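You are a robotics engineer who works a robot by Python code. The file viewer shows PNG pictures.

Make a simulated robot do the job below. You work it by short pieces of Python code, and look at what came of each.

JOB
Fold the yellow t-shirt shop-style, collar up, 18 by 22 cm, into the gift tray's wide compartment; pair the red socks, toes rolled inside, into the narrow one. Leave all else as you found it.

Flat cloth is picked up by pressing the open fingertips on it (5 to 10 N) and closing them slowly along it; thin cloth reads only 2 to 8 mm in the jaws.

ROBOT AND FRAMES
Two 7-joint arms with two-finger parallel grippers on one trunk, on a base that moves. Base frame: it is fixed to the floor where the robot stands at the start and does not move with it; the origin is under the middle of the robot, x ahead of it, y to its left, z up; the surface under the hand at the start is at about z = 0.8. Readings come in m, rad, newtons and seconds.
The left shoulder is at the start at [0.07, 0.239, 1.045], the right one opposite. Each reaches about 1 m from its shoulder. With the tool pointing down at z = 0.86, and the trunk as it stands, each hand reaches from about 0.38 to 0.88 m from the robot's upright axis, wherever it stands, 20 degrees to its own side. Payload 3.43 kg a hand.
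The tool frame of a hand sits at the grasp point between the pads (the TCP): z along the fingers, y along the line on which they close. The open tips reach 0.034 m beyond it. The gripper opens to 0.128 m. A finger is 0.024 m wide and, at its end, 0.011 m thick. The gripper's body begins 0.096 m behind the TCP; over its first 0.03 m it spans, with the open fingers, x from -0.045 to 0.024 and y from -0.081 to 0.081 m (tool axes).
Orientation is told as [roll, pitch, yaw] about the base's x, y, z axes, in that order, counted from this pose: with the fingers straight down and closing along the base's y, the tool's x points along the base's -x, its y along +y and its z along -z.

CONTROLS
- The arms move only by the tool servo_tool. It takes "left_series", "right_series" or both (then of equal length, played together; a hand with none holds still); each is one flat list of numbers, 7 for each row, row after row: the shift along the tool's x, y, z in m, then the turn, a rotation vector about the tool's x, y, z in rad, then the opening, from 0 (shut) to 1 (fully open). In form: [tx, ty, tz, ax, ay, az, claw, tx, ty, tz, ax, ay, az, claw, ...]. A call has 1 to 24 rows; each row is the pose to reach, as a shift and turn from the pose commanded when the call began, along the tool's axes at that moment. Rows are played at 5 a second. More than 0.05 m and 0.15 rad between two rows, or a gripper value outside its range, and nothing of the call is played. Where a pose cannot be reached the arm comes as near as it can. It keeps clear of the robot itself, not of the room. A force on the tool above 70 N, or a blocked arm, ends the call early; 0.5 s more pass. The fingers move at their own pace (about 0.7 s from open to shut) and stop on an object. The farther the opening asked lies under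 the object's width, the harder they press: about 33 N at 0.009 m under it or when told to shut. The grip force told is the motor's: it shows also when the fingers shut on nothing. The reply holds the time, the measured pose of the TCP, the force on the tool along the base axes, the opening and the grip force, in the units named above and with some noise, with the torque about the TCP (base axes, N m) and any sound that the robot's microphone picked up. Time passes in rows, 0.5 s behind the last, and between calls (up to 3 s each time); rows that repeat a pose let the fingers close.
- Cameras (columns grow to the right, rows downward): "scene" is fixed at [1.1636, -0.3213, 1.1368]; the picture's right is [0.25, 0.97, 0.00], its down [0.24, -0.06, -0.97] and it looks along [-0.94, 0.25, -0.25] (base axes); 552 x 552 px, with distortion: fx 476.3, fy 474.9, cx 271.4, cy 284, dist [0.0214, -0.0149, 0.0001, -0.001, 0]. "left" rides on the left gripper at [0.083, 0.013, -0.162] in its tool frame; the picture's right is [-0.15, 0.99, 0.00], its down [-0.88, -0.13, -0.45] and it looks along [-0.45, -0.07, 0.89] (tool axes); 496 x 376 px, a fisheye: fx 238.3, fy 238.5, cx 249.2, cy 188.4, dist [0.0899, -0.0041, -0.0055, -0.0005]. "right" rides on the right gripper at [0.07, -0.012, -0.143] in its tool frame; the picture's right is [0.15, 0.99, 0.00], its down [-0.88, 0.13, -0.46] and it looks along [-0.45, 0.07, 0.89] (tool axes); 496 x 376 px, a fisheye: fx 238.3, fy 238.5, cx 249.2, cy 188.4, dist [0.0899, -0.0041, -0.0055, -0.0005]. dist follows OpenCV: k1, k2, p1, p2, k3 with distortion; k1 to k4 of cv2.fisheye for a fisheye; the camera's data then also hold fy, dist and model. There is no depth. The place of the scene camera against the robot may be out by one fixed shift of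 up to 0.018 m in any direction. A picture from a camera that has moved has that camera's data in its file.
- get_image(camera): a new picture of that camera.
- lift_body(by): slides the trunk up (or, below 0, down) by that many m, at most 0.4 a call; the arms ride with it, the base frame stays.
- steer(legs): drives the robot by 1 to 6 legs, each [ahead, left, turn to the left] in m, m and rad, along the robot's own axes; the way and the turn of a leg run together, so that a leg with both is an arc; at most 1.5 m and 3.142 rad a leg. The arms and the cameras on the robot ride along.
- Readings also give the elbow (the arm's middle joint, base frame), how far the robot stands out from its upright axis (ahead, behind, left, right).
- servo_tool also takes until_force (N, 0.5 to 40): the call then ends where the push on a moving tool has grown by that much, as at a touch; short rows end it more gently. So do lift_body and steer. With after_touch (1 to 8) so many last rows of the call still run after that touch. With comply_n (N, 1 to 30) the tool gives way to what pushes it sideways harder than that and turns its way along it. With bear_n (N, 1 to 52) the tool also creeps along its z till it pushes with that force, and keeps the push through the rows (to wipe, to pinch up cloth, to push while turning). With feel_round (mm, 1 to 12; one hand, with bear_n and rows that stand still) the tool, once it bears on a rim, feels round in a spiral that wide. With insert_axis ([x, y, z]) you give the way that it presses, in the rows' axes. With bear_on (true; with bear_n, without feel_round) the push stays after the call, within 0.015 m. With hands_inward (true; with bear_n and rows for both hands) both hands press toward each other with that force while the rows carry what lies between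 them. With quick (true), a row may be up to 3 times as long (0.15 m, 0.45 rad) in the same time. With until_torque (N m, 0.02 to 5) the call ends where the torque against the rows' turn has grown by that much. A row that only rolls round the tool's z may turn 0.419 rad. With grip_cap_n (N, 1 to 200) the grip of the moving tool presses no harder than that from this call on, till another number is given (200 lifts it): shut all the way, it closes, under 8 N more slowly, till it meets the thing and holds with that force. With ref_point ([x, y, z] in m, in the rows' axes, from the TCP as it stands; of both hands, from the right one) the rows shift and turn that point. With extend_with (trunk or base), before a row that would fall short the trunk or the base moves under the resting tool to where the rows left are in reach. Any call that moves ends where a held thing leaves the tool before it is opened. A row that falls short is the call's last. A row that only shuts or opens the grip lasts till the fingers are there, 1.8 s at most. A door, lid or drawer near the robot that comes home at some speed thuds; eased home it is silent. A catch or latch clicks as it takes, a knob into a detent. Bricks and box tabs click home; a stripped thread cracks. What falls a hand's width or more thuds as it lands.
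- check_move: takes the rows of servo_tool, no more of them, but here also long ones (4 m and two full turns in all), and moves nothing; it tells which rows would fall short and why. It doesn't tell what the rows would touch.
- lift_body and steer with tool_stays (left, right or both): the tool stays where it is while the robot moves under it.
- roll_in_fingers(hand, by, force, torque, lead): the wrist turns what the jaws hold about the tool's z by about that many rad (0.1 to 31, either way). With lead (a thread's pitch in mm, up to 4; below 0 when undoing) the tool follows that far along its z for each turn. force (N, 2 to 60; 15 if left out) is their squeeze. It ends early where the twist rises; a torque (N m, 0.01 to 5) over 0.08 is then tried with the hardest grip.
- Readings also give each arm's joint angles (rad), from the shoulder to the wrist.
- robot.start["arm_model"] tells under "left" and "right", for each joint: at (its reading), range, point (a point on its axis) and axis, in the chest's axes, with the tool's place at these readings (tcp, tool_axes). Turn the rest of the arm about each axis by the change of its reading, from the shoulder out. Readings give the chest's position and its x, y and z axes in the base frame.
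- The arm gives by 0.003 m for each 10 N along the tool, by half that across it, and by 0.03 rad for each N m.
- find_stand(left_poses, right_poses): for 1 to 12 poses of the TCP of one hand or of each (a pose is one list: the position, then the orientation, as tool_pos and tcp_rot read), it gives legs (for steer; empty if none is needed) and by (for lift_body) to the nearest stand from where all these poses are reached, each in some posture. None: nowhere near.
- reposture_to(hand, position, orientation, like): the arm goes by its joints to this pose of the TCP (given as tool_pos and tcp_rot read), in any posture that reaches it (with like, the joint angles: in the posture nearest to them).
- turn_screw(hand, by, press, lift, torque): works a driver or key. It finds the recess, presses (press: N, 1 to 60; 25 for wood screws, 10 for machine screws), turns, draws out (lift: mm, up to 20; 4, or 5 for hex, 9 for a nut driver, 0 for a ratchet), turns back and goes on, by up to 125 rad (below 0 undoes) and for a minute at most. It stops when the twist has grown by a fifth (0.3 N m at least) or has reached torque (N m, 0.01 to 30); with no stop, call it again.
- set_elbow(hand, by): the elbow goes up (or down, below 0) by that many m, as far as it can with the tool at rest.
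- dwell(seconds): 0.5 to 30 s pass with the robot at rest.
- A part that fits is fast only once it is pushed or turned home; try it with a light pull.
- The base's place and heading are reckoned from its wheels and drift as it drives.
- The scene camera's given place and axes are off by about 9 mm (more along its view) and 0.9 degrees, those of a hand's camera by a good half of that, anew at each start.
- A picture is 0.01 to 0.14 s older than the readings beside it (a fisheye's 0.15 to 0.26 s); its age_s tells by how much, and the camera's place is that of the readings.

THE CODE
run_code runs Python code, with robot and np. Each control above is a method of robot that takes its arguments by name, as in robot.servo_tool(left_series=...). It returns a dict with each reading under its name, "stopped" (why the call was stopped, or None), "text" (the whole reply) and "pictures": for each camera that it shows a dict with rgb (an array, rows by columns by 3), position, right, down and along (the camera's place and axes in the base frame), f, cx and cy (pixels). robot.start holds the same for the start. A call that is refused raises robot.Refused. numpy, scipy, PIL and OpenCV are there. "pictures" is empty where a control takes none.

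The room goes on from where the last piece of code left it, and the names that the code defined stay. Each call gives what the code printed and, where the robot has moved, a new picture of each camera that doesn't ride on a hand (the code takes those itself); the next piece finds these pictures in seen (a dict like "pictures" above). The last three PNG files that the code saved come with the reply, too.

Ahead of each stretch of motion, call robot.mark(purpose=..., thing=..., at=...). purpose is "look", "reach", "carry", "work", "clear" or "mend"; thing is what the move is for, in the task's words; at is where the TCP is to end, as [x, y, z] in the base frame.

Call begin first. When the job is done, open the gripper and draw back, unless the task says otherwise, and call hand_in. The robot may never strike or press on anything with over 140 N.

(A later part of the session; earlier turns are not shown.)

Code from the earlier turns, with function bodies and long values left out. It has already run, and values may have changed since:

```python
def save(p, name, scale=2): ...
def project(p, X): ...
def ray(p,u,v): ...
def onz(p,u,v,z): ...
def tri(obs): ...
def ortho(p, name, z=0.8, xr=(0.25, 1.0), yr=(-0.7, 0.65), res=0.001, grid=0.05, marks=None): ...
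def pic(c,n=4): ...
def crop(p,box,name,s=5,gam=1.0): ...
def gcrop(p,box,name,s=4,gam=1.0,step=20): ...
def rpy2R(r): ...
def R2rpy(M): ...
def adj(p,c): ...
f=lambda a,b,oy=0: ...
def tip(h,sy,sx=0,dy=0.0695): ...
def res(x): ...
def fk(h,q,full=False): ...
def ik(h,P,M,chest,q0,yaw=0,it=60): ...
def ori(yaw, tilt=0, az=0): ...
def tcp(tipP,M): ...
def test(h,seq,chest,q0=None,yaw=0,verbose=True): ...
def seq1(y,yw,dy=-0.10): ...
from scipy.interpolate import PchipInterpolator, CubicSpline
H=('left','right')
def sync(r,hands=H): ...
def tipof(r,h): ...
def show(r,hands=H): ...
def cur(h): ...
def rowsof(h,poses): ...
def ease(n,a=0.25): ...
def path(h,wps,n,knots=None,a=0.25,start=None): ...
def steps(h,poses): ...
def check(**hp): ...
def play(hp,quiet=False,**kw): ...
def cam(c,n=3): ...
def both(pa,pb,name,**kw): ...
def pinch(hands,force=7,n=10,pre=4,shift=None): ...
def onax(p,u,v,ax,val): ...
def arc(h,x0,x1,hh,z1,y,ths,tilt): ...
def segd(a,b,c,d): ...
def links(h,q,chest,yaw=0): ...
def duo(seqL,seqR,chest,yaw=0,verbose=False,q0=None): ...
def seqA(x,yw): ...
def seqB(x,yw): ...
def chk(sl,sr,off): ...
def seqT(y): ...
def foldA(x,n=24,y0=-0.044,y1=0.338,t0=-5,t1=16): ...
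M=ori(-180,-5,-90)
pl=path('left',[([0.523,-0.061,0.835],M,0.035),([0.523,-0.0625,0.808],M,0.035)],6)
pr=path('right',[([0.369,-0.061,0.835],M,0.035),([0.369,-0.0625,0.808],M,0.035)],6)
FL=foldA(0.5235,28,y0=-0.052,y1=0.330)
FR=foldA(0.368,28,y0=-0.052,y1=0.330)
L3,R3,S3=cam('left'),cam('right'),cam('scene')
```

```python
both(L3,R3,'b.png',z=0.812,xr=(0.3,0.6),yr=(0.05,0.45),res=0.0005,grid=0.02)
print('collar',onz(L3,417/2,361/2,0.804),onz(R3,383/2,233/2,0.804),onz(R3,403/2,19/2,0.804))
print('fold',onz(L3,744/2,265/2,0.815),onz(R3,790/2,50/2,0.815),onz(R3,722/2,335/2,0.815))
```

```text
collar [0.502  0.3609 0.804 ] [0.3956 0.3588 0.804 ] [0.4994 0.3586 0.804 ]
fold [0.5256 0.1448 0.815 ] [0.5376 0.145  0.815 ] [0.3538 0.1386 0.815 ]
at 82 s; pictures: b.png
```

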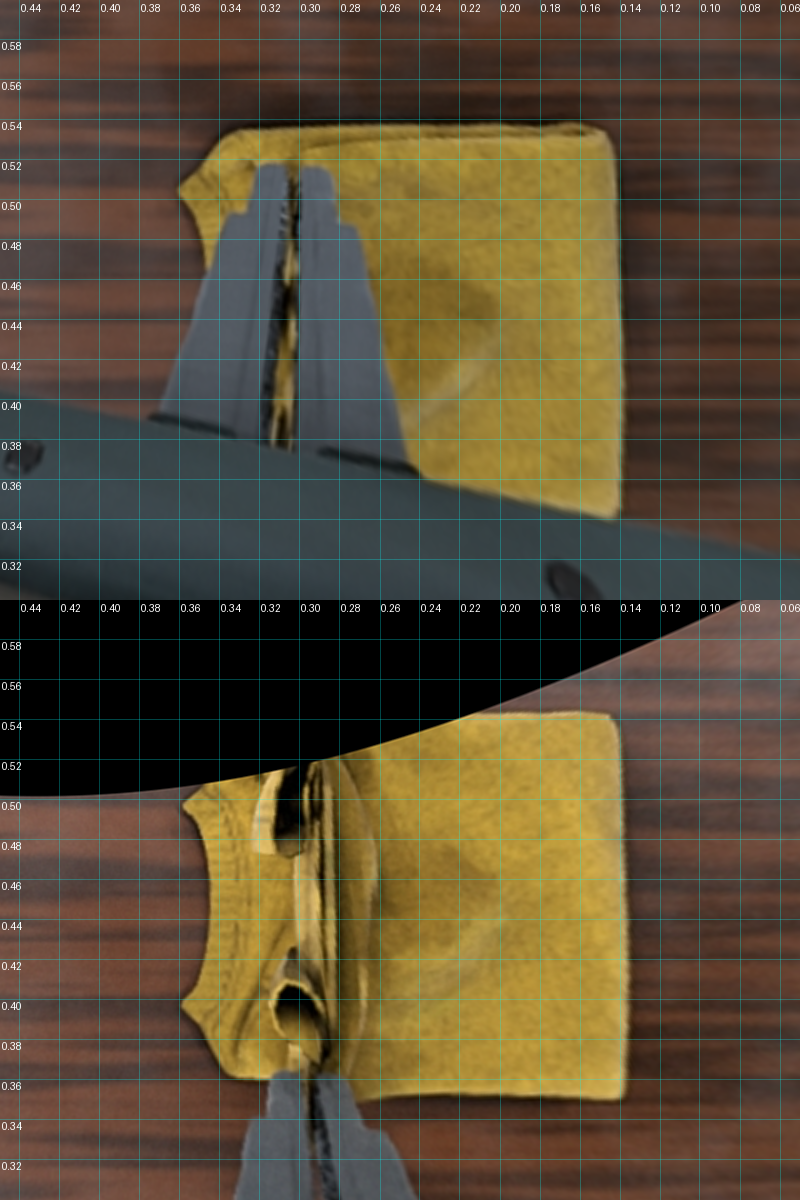

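```python
hp={}
for h,x in (('left',0.5235),('right',0.368)):
    P=lambda y,z,t,o:(np.array([x,y,z]),ori(-180,t,-90),o)
    hp[h]=[P(0.322,0.858,14,0),P(0.326,0.844,15,0),P(0.328,0.833,15,0),P(0.329,0.827,15,0),P(0.329,0.827,15,0.012),P(0.331,0.827,15,0.02),P(0.338,0.826,14,0.02),P(0.348,0.825,12,0.02),P(0.358,0.826,10,0.02),P(0.365,0.834,8,0.02),P(0.366,0.852,7,0.02)]
    hp[h]+=path(h,[P(0.33,0.885,4,0.03),P(0.22,0.895,-2,0.04),P(0.162,0.885,-5,0.042)],11,start=hp[h][-1],a=0.2)
check(**hp)
r=play({h:hp[h][:4] for h in H},quiet=True) if False else None
robot.mark(purpose='work',thing='yellow t-shirt',at=[0.523,0.37,0.885])
r=play({h:hp[h][:11] for h in H},quiet=True)
robot.mark(purpose='reach',thing='yellow t-shirt',at=[0.523,0.16,0.92])
r=play({h:hp[h][11:] for h in H})
L3,R3,S3=cam('left'),cam('right'),cam('scene')
save(R3,'a.png');crop(S3,(330,240,552,400),'c.png',5,0.8)
both(L3,R3,'b.png',z=0.814,xr=(0.3,0.6),yr=(0.05,0.45),res=0.0005,grid=0.02)
```

```text
left steps (0.025, 0.035)
right steps (0.025, 0.035)
every row is in reach
t 92.5 stopped None chest [-0.0747, 0.142, 1.281] base [-0.08, 0.1441, -0.0]
  left tip [0.5234 0.1629 0.8818] rpy [  -5.     0.  -179.8] F [-0.6, 0.7, 0.0] open 0.0412 g 0.2 q [ 1.3   0.25 -1.52  1.55  1.28 -1.63 -1.84]
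  right tip [0.3688 0.1623 0.8827] rpy [  -4.7   -0.2 -179.9] F [1.1, -0.6, 0.7] open 0.042 g 0.1 q [ 1.31  0.31 -1.64  2.04 -1.88  1.47  1.75]
   ["left joints allow a turn about the tool's z of: [1.047, -5.061]", "right joints allow a turn about the tool's z of: [1.396, -4.887]"]
at 93 s; pictures: scene, a.png, c.png, b.png
```

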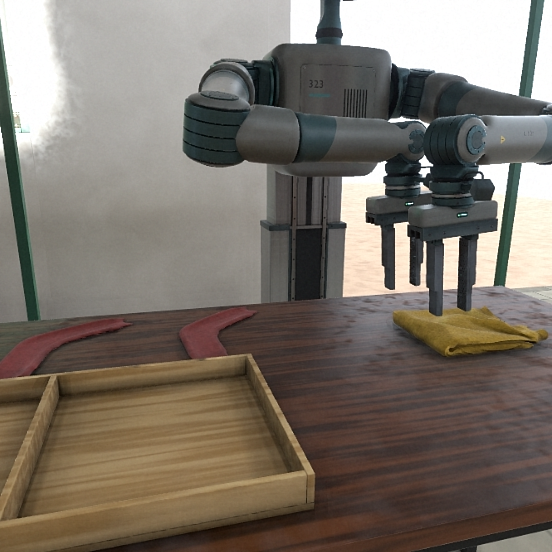

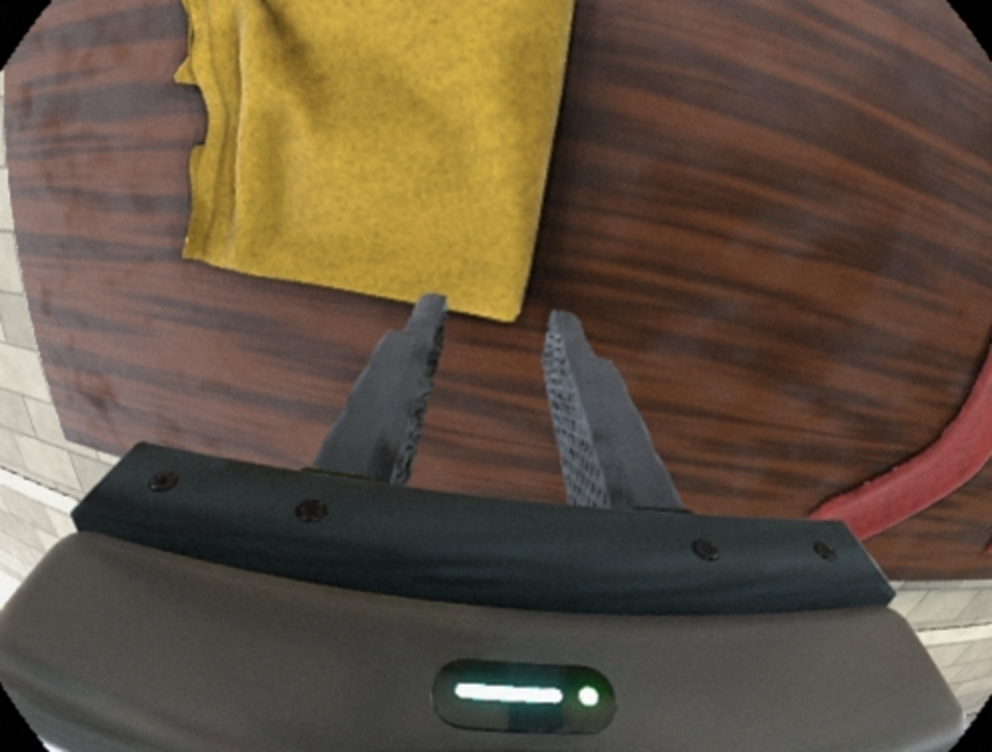

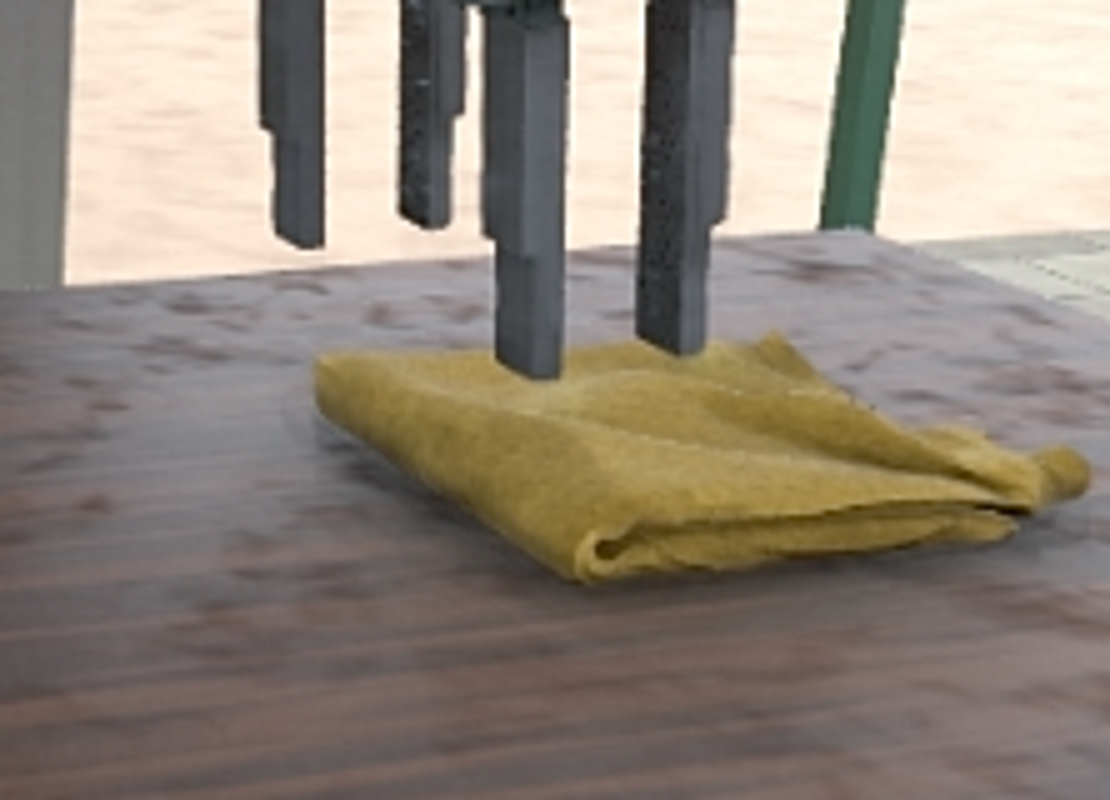

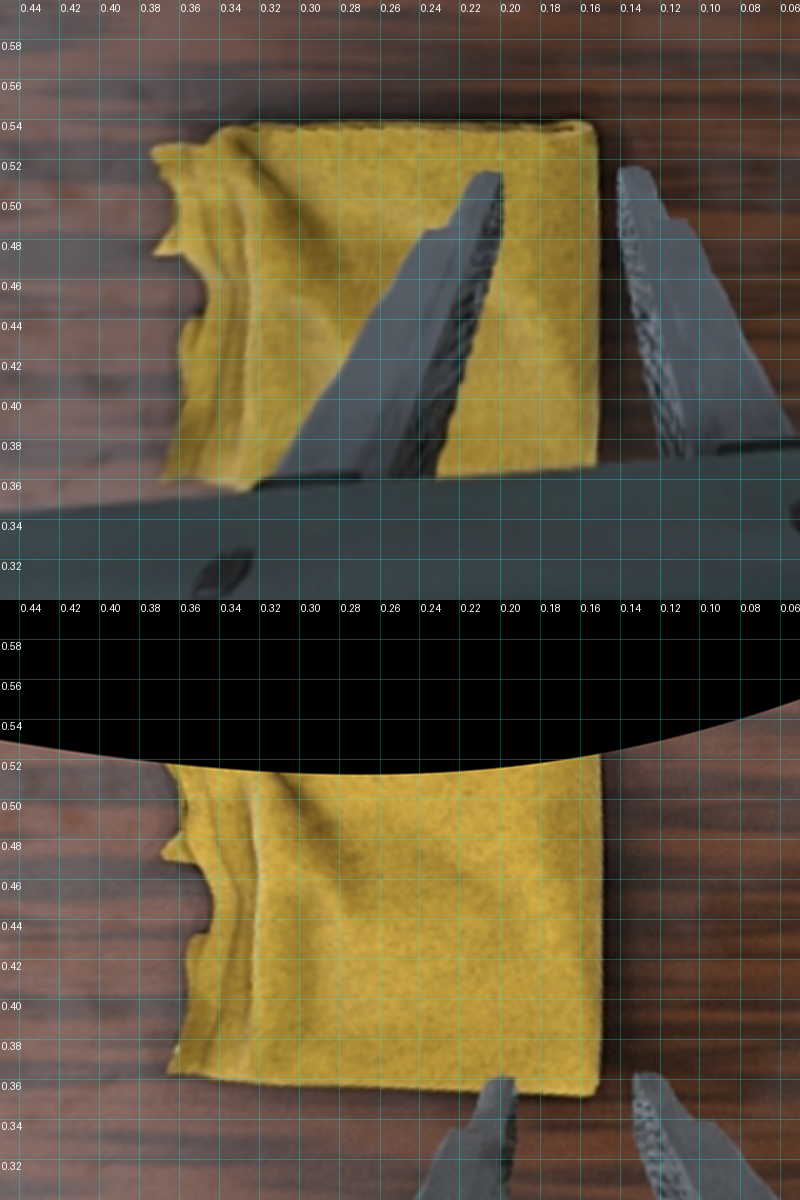

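```python
sync(r)
M=ori(-180,-5,-90)
pl=path('left',[([0.525,0.162,0.845],M,0.038),([0.525,0.163,0.812],M,0.038)],7)
pr=path('right',[([0.368,0.161,0.845],M,0.038),([0.368,0.162,0.812],M,0.038)],7)
check(left=pl,right=pr)
robot.mark(purpose='reach',thing='yellow t-shirt',at=[0.525,0.16,0.845])
r=play(dict(left=pl,right=pr))
robot.mark(purpose='work',thing='yellow t-shirt',at=[0.525,0.172,0.84])
r=pinch(H,force=7,n=9,pre=4,shift={'left':[0,0.012,0],'right':[0,0.012,0]})
L3,R3,S3=cam('left'),cam('right'),cam('scene')
save(L3,'a.png');save(R3,'b.png');crop(S3,(360,270,552,390),'c.png',6,0.8)
```

```text
left steps (0.0122, 0.001)
right steps (0.0123, 0.002)
every row is in reach
t 94.5 stopped None chest [-0.0749, 0.1418, 1.2809] base [-0.08, 0.144, -0.0]
  left tip [0.5251 0.1629 0.8124] rpy [ -4.9   0.  179.8] F [-1.0, 0.7, 1.2] open 0.0384 g 0.2 q [ 1.22  0.23 -1.57  1.46  1.2  -1.54 -1.89]
  right tip [0.3678 0.1622 0.8118] rpy [  -5.     0.2 -180. ] F [1.5, -1.2, 2.4] open 0.038 g 0.1 q [ 1.21  0.31 -1.72  1.97 -2.01  1.39  1.71]
   ["left joints allow a turn about the tool's z of: [1.047, -4.363]", "right joints allow a turn about the tool's z of: [1.745, -5.061]"]
t 97.7 stopped None chest [-0.076, 0.1413, 1.2809] base [-0.08, 0.144, -0.0]
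  left tip [0.5255 0.1734 0.8087] rpy [ -4.8   0.1 179.8] F [-1.5, -2.2, 6.5] open 0.0078 g 8.7 q [ 1.21  0.25 -1.57  1.47  1.2  -1.53 -1.9 ]
  right tip [0.3693 0.1735 0.8098] rpy [ -5.2   0.5 179.9] F [2.1, -2.4, 8.1] open 0.0082 g 12.3 q [ 1.2   0.28 -1.72  1.95 -2.02  1.39  1.72]
   ["left joints allow a turn about the tool's z of: [1.047, -4.189]", "right joints allow a turn about the tool's z of: [1.745, -5.061]"]
at 98 s; pictures: scene, a.png, b.png, c.png
```

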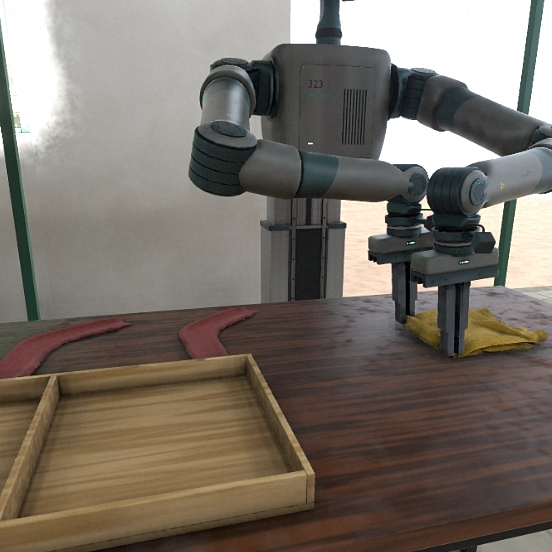

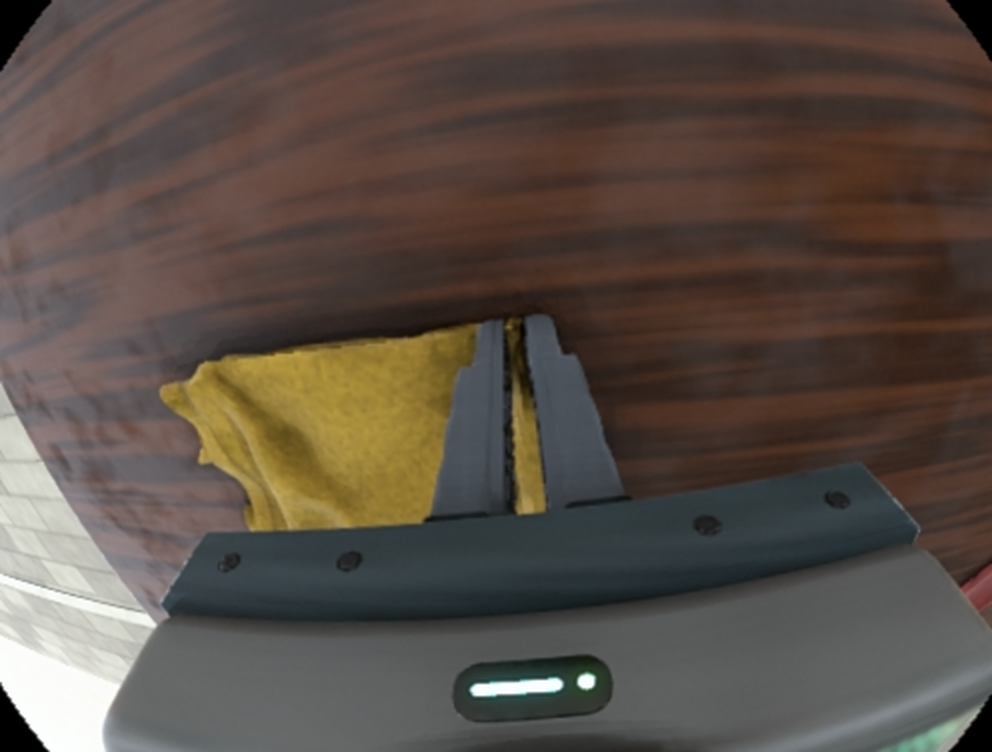

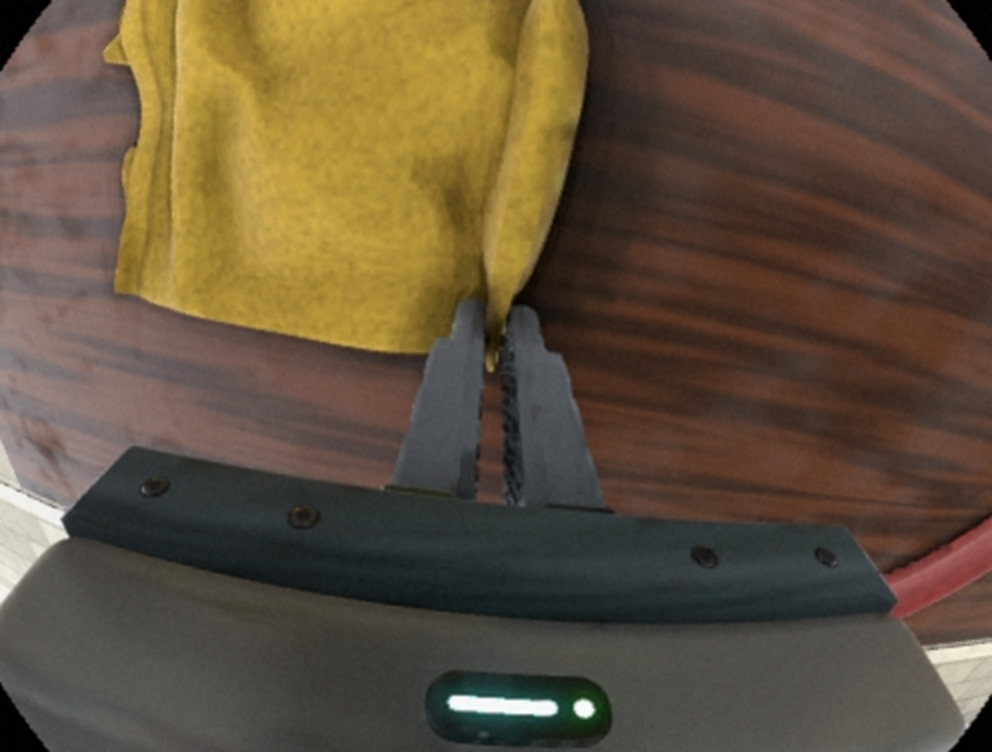

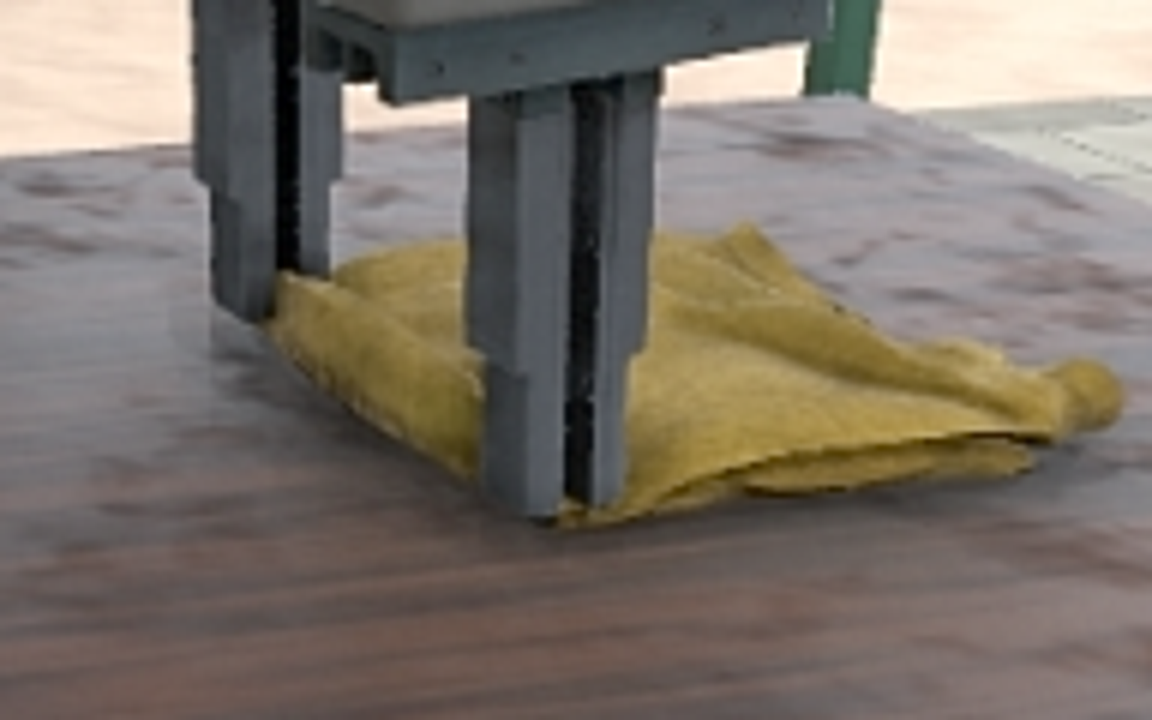

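```python
def pair(mid,ang,tilt=0,d=0.157,o=0):
    # ang: 0 = left hand far, 90 = left hand to the left; tilt: fingers lean toward the collar side
    a=np.radians(ang); u=np.array([np.cos(a),np.sin(a),0]); M=ori(-180+ang,tilt,-90+ang)
    return (np.array(mid)+u*d/2,M,o),(np.array(mid)-u*d/2,M,o)
def pairpath(keys,n,a=0.2,d=0.157):
    K=np.array(keys,float); k=np.r_[0,np.cumsum(np.maximum(np.linalg.norm(np.diff(K[:,:3],axis=0),axis=1),0.3*np.radians(np.abs(np.diff(K[:,3])))))]; k/=k[-1]
    V=PchipInterpolator(k,K)(np.clip(ease(n,a),0,1)); P=[pair(v[:3],v[3],v[4],d) for v in V]
    return dict(left=[p[0] for p in P],right=[p[1] for p in P])
hp=pairpath([[0.447,0.1735,0.809,0,-5],[0.447,0.19,0.87,0,-4],[0.455,0.225,0.97,0,0],[0.475,0.225,1.06,0,0]],16)
check(**hp)
robot.mark(purpose='carry',thing='yellow t-shirt',at=[0.555,0.225,1.094])
r=play(hp)
L3,R3,S3=cam('left'),cam('right'),cam('scene')
save(L3,'a.png');save(R3,'b.png');crop(S3,(380,160,552,390),'c.png',4,0.7)
```

```text
left steps (0.02, 0.017)
right steps (0.02, 0.017)
every row is in reach
t 101.4 stopped None chest [-0.0744, 0.1427, 1.2801] base [-0.08, 0.1441, -0.0]
  left tip [0.5529 0.2273 1.0562] rpy [  -0.2    0.  -179.8] F [-0.8, 0.7, -0.8] open 0.0067 g 5.0 q [ 1.52  0.4  -1.35  1.61  1.52 -1.77 -1.94]
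  right tip [0.3976 0.2269 1.0576] rpy [  0.1  -0.7 179.9] F [0.5, -0.5, 0.5] open 0.0074 g 10.4 q [ 1.57  0.1  -1.43  1.84 -1.53  1.7   1.74]
   ["left joints allow a turn about the tool's z of: [1.047, -4.887]", "right joints allow a turn about the tool's z of: [1.222, -4.712]"]
at 102 s; pictures: scene, a.png, b.png, c.png
```

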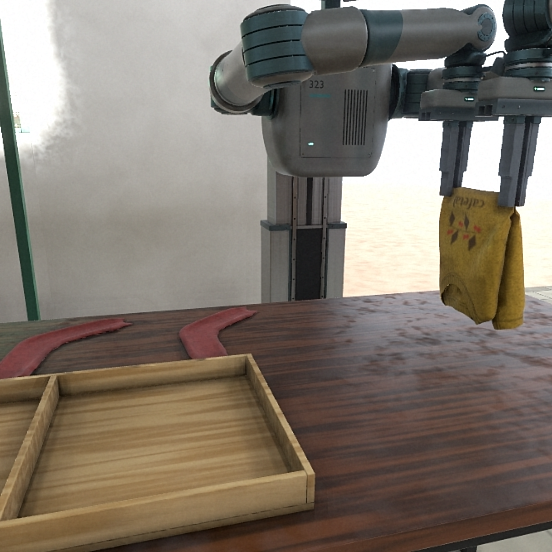

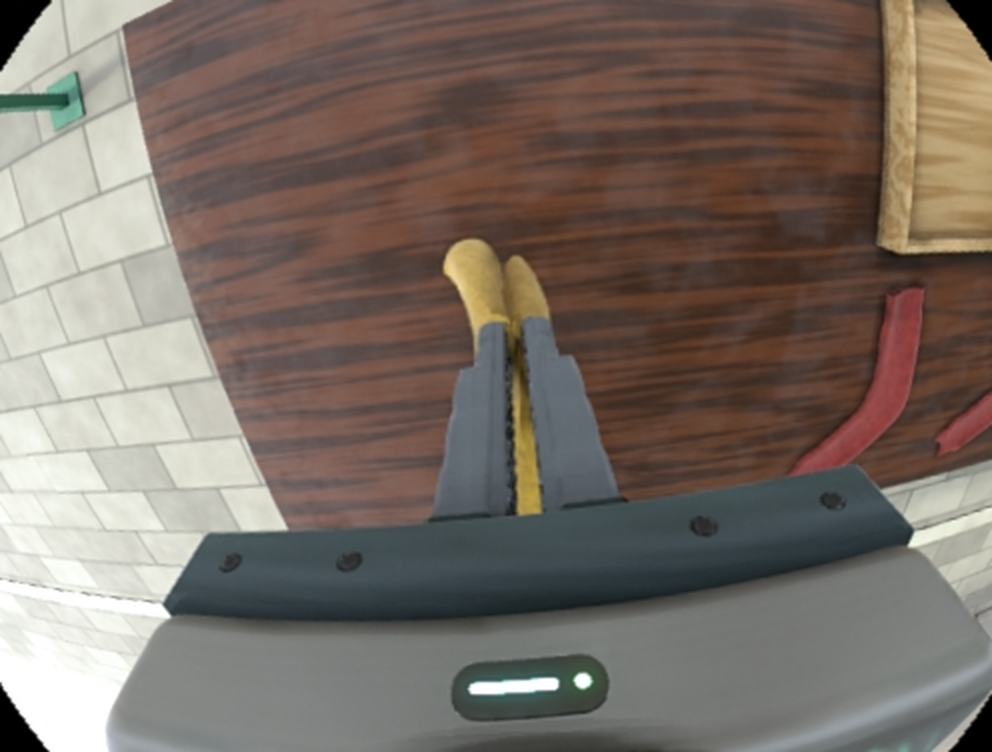

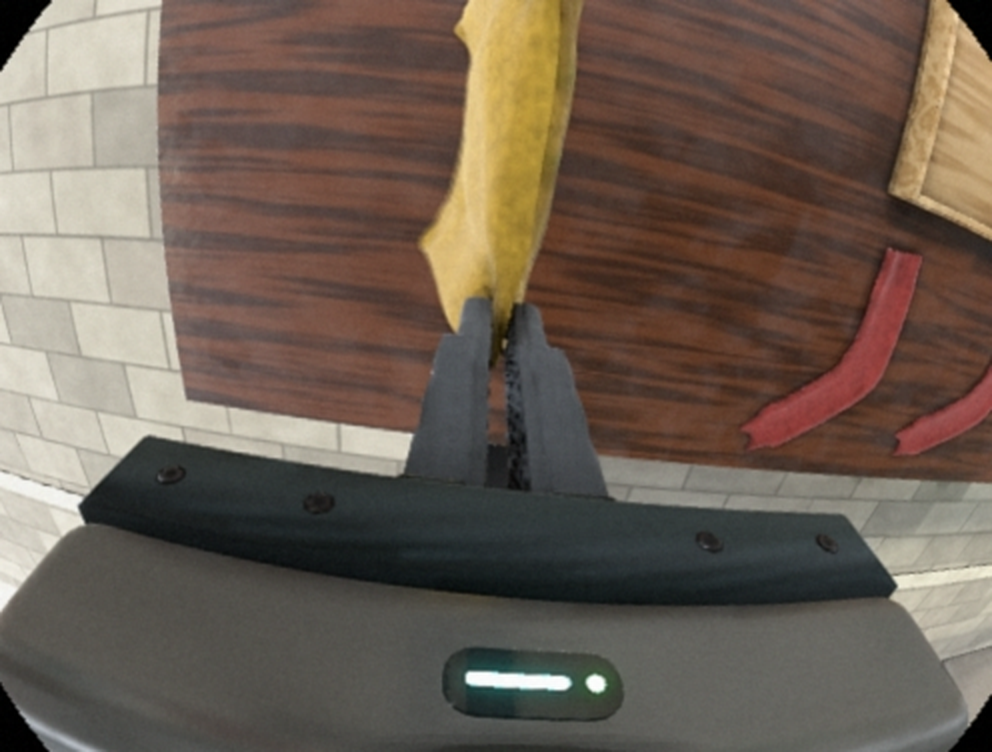

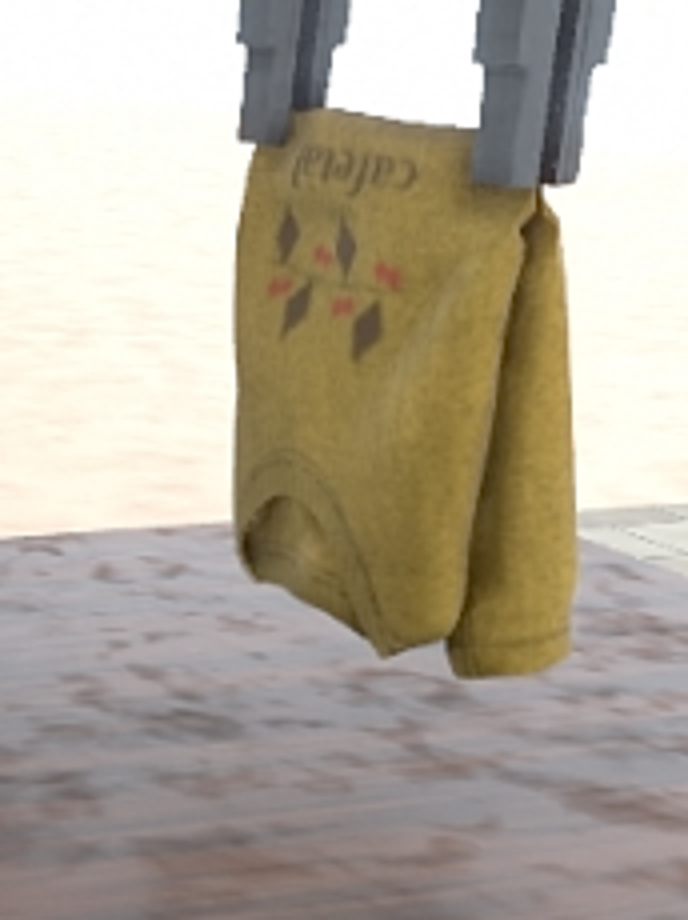

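```python
sync(r)
hp=pairpath([[0.4753,0.227,1.057,0,0],[0.55,0.17,1.078,45,4],[0.68,0.10,1.082,90,10]],18)
check(**hp)
robot.mark(purpose='carry',thing='yellow t-shirt',at=[0.675,-0.228,1.115])
r=play(hp)
print(r['left_opening'],r['right_opening'])
if min(r['left_opening'],r['right_opening'])>0.003:
    r=robot.steer(legs=[[0,-0.403,0]]); show(r); sync(r)
L3,R3,S3=cam('left'),cam('right'),cam('scene')
save(L3,'a.png');save(R3,'b.png')
both(L3,R3,'c.png',z=0.8387,xr=(0.45,0.9),yr=(-0.7,-0.05),res=0.0007,grid=0.05,marks=[(0.5199,-0.1773),(0.7953,-0.1781),(0.7904,-0.428),(0.5194,-0.4396)])
```

```text
left steps (0.0131, 0.103)
right steps (0.0284, 0.103)
every row is in reach
t 107.3 stopped None chest [-0.0735, 0.1413, 1.2811] base [-0.08, 0.144, -0.0]
  left tip [0.6803 0.1771 1.082 ] rpy [ 10.3  -0.1 -90.3] F [0.2, -0.5, 0.2] open 0.0042 g 32.3 q [ 1.56  0.2  -1.33  1.2   1.32 -1.68 -0.61]
  right tip [0.6801 0.0199 1.0826] rpy [ 10.1  -0.1 -90.1] F [-0.5, -0.4, 0.1] open 0.0072 g 9.6 q [ 1.64  0.38 -1.5   1.3  -1.68  1.58 -0.65]
   ["left joints allow a turn about the tool's z of: [2.269, -3.84]", "right joints allow a turn about the tool's z of: [3.665, -2.269]"]
0.0042 0.0072
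t 110.3 stopped None chest [-0.073, -0.2557, 1.2811] base [-0.08, -0.2527, 0.004]
  left tip [ 0.6806 -0.2171  1.0818] rpy [ 10.3  -0.1 -90.1] F [0.2, -0.7, -0.1] open 0.0042 g 32.6 q [ 1.56  0.2  -1.33  1.2   1.32 -1.68 -0.61]
  right tip [ 0.6809 -0.3742  1.0824] rpy [ 10.1   0.1 -90. ] F [-0.6, -0.5, -0.8] open 0.0072 g 9.0 q [ 1.64  0.38 -1.49  1.3  -1.68  1.58 -0.65]
at 111 s; pictures: scene, a.png, b.png, c.png
```

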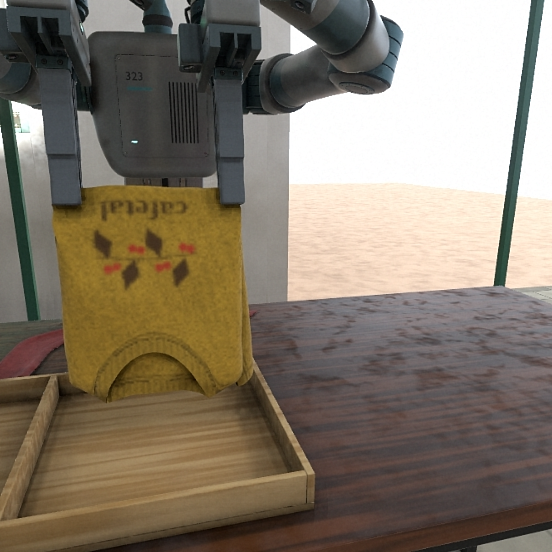

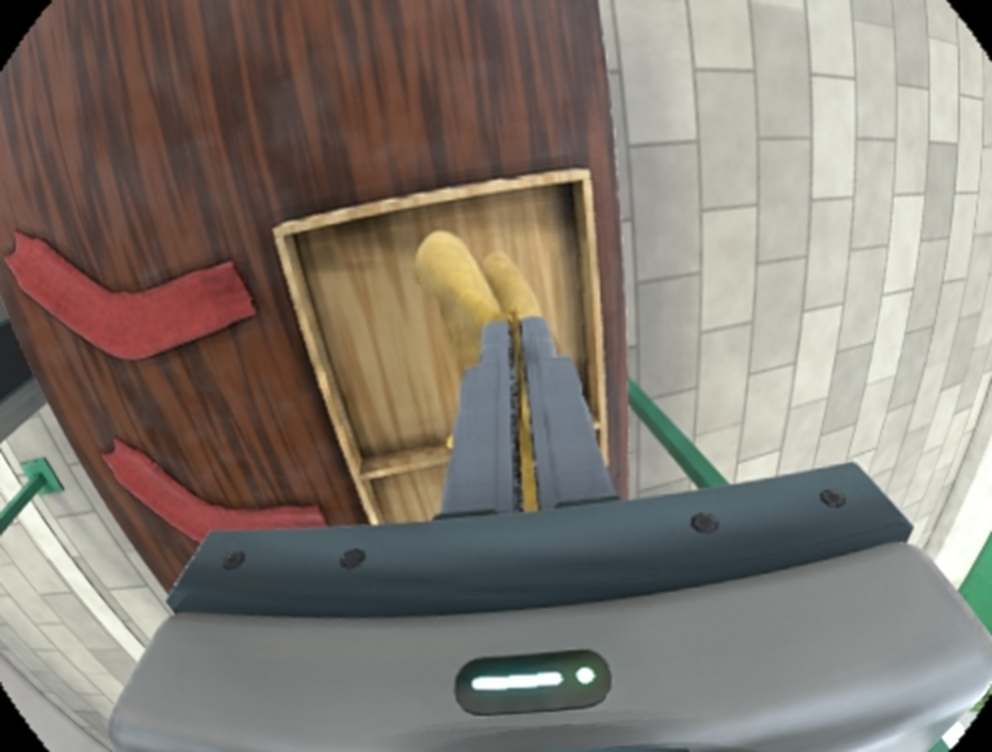

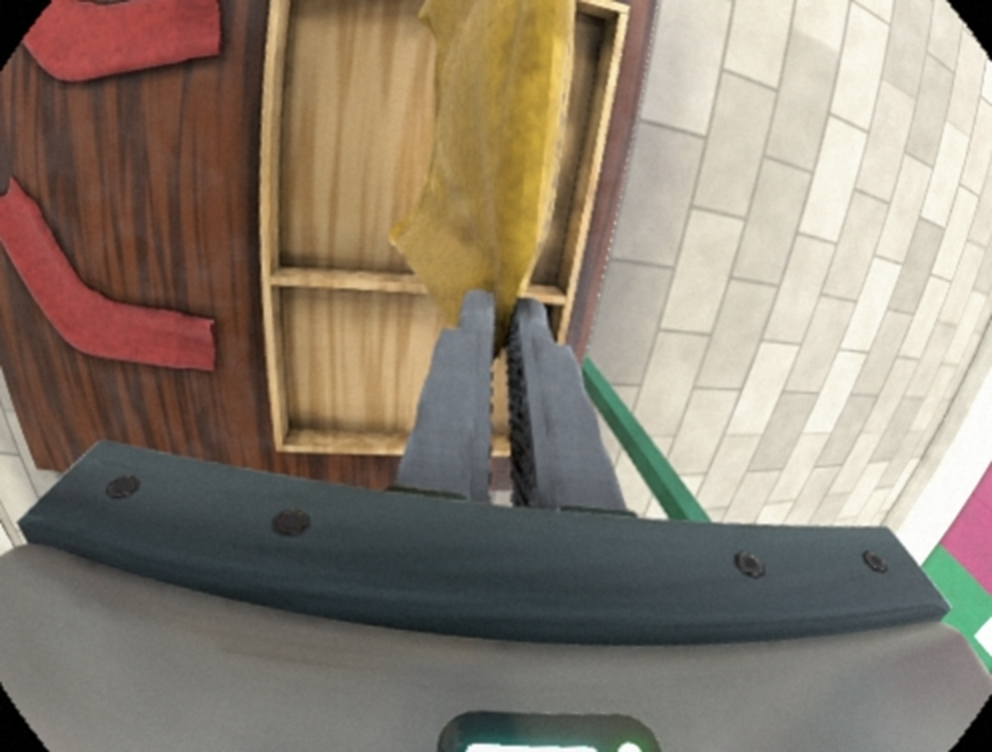

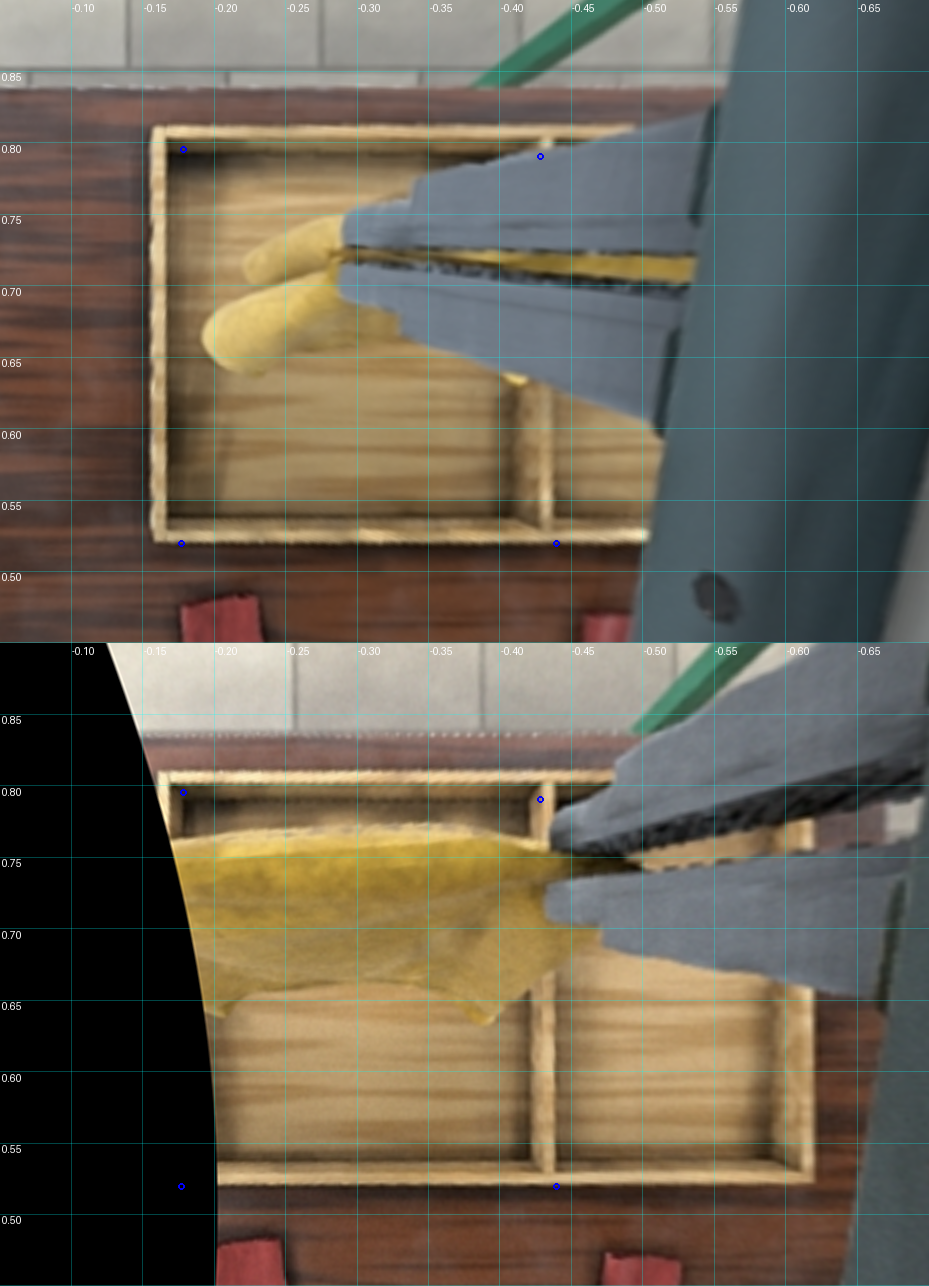

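```python
YC=-0.298
mid0=(cur('left')[0]+cur('right')[0])/2; print(mid0)
h1=pairpath([[*mid0,90,10.2],[0.79,YC,1.078,90,22],[0.835,YC,1.048,90,27]],11)
check(**h1)
h2=pairpath([[0.835,YC,1.048,90,27],[0.815,YC,1.022,90,27],[0.70,YC,0.925,90,27],[0.578,YC,0.827,90,27]],20,a=0.15)
check(**{h:h1[h][::3]+h2[h] for h in H})
```

```text
[ 0.6807 -0.2957  1.0821]
left steps (0.0173, 0.034)
right steps (0.0173, 0.034)
every row is in reach
left steps (0.0482, 0.096)
right steps (0.0482, 0.096)
every row is in reach
at 111 s; pictures: scene
```

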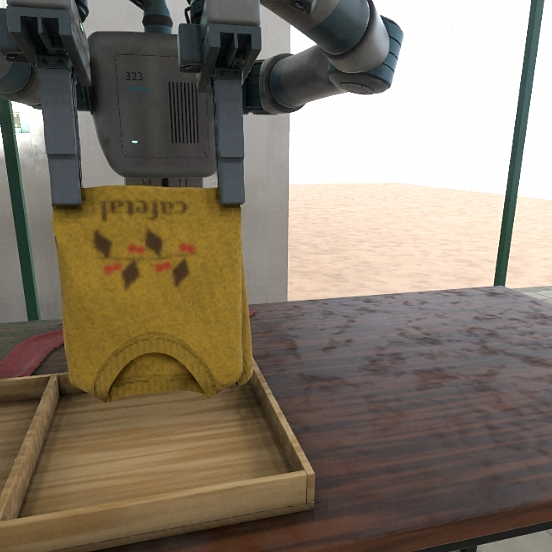

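```python
robot.mark(purpose='carry',thing='yellow t-shirt',at=[0.563,-0.22,0.857])
r=play(h1)
L3,R3,S3=cam('left'),cam('right'),cam('scene')
save(L3,'a.png');save(R3,'b.png');save(S3,'c.png')
```

```text
t 114.9 stopped None chest [-0.0724, -0.255, 1.2811] base [-0.08, -0.2526, 0.006]
  left tip [ 0.8349 -0.2187  1.0481] rpy [ 26.9   0.1 -89.9] F [-0.2, -0.6, -0.2] open 0.004 g 32.6 q [ 1.52  0.   -1.36  0.67  1.08 -1.29 -0.9 ]
  right tip [ 0.8357 -0.3754  1.0477] rpy [ 27.1  -0.1 -90.1] F [-2.2, -0.5, -0.2] open 0.007 g 8.6 q [ 1.57  0.22 -1.53  0.86 -1.9   1.22 -0.87]
   ["left joints allow a turn about the tool's z of: [2.094, -4.014]", "right joints allow a turn about the tool's z of: [4.014, -2.094]"]
at 115 s; pictures: scene, a.png, b.png, c.png
```

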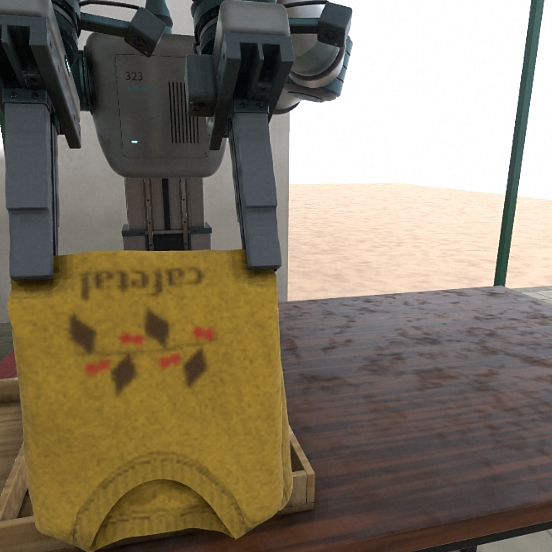

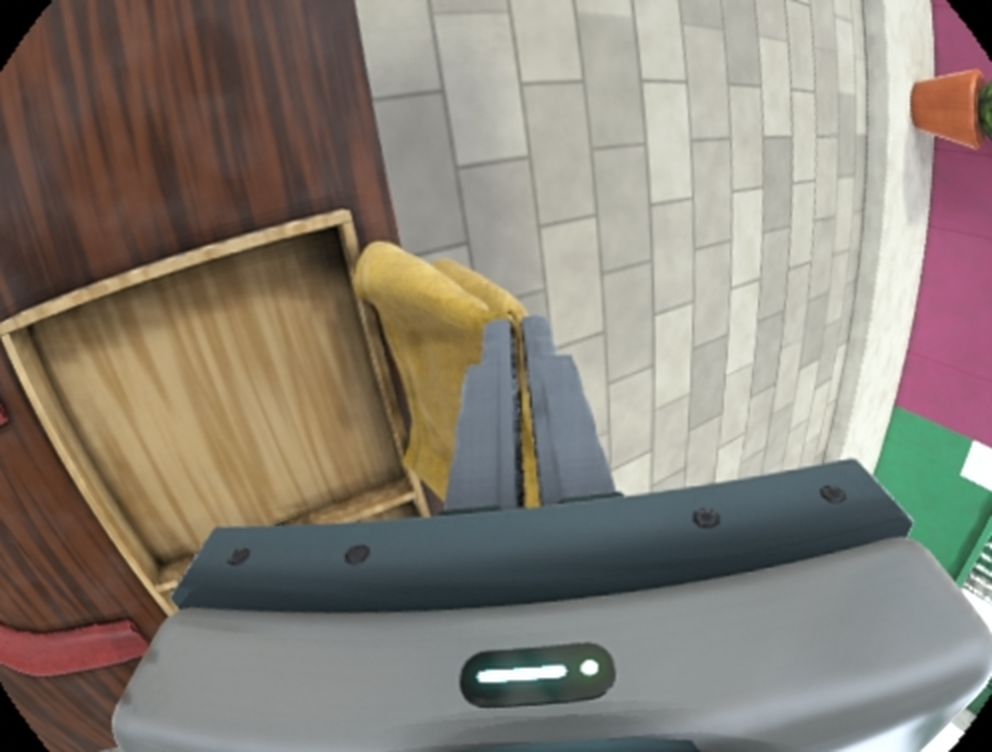

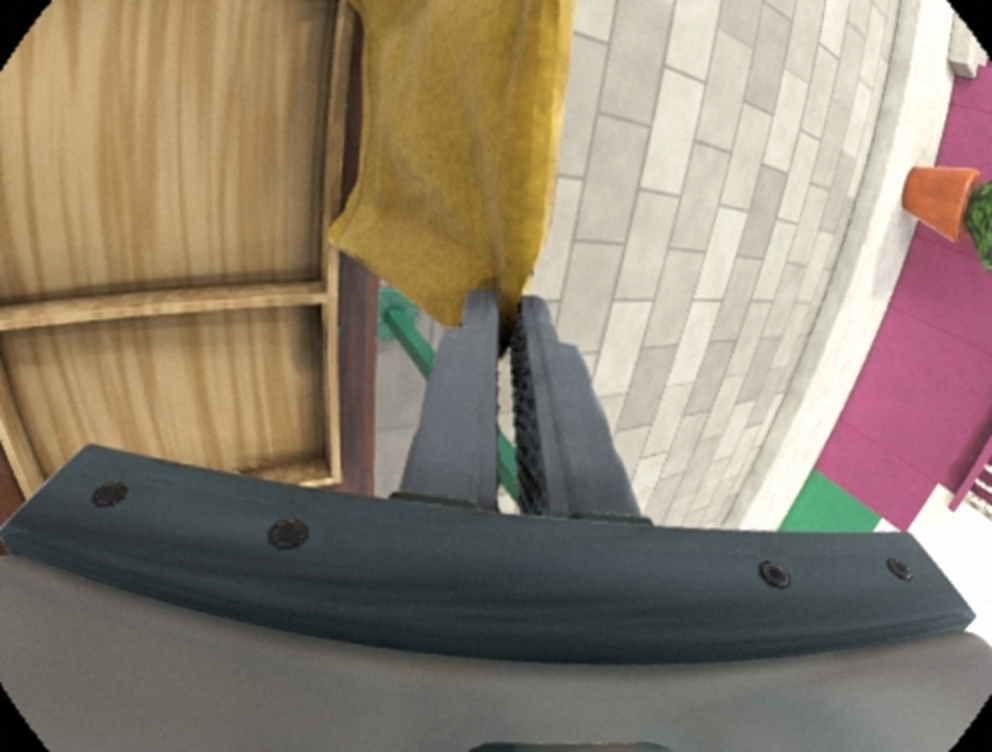

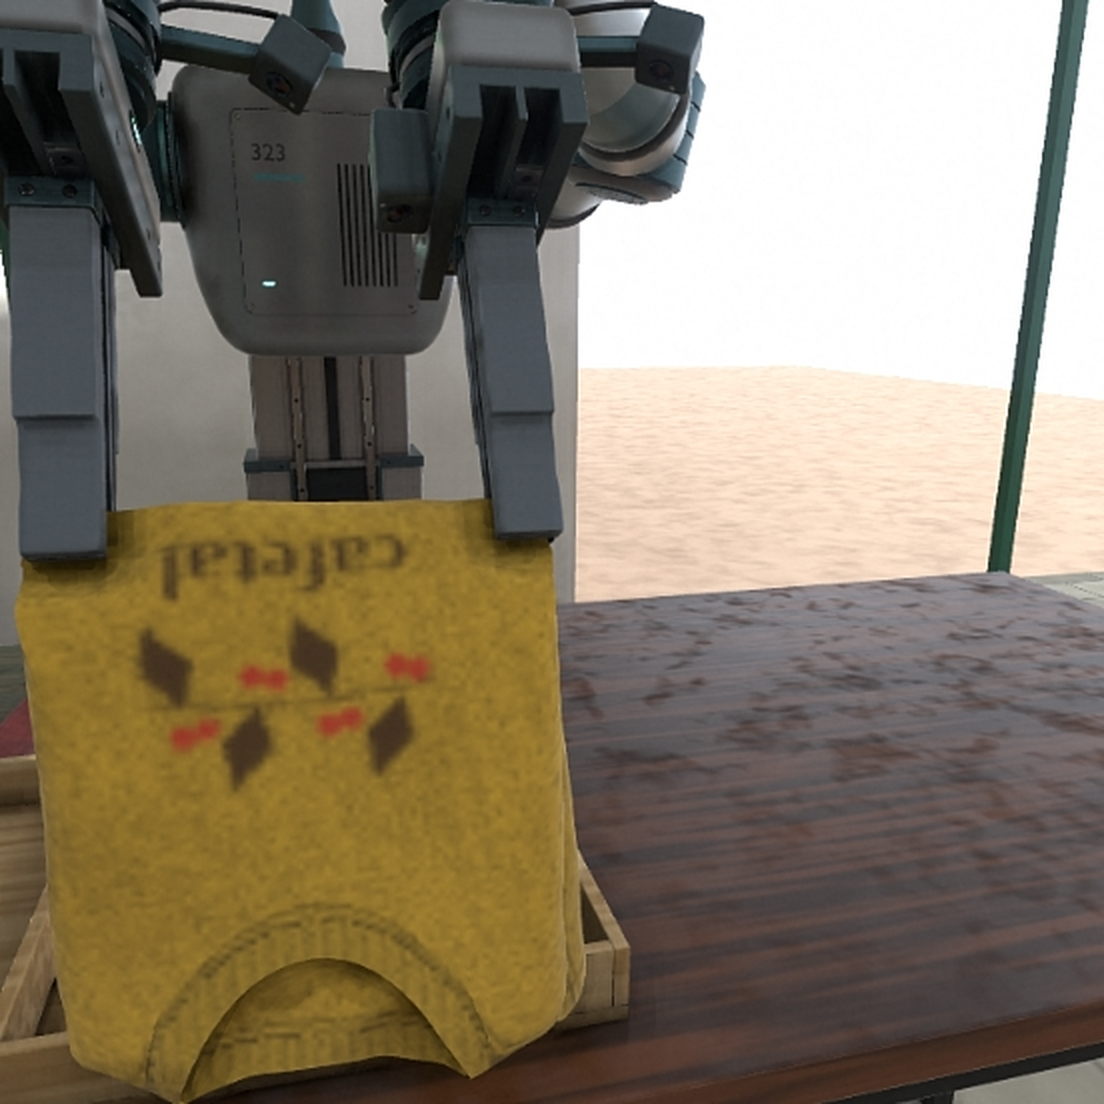

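```python
h2=pairpath([[0.835,YC,1.048,90,27],[0.825,YC,1.022,90,27],[0.705,YC,0.925,90,27],[0.582,YC,0.828,90,27]],22,a=0.15)
r=play(h2)
L3,R3,S3=cam('left'),cam('right'),cam('scene')
save(L3,'a.png');crop(S3,(0,300,340,552),'c.png',4,0.8)
both(L3,R3,'b.png',z=0.822,xr=(0.5,0.85),yr=(-0.47,-0.12),res=0.0005,grid=0.02)
```

```text
t 120.7 stopped None chest [-0.0743, -0.2549, 1.281] base [-0.08, -0.2526, 0.006]
  left tip [ 0.5818 -0.2187  0.8282] rpy [ 27.   0. -90.] F [0.6, -1.0, 2.1] open 0.004 g 33.3 q [ 1.16  0.35 -1.59  1.73  0.69 -1.4  -0.11]
  right tip [ 0.5825 -0.3754  0.8281] rpy [ 26.9   0.1 -90.1] F [-1.1, 0.1, 0.6] open 0.007 g 9.3 q [ 1.25  0.55 -1.71  1.83 -2.41  1.28 -0.1 ]
   ["left joints allow a turn about the tool's z of: [3.491, -4.189]", "right joints allow a turn about the tool's z of: [3.84, -3.491]"]
at 121 s; pictures: scene, a.png, c.png, b.png
```

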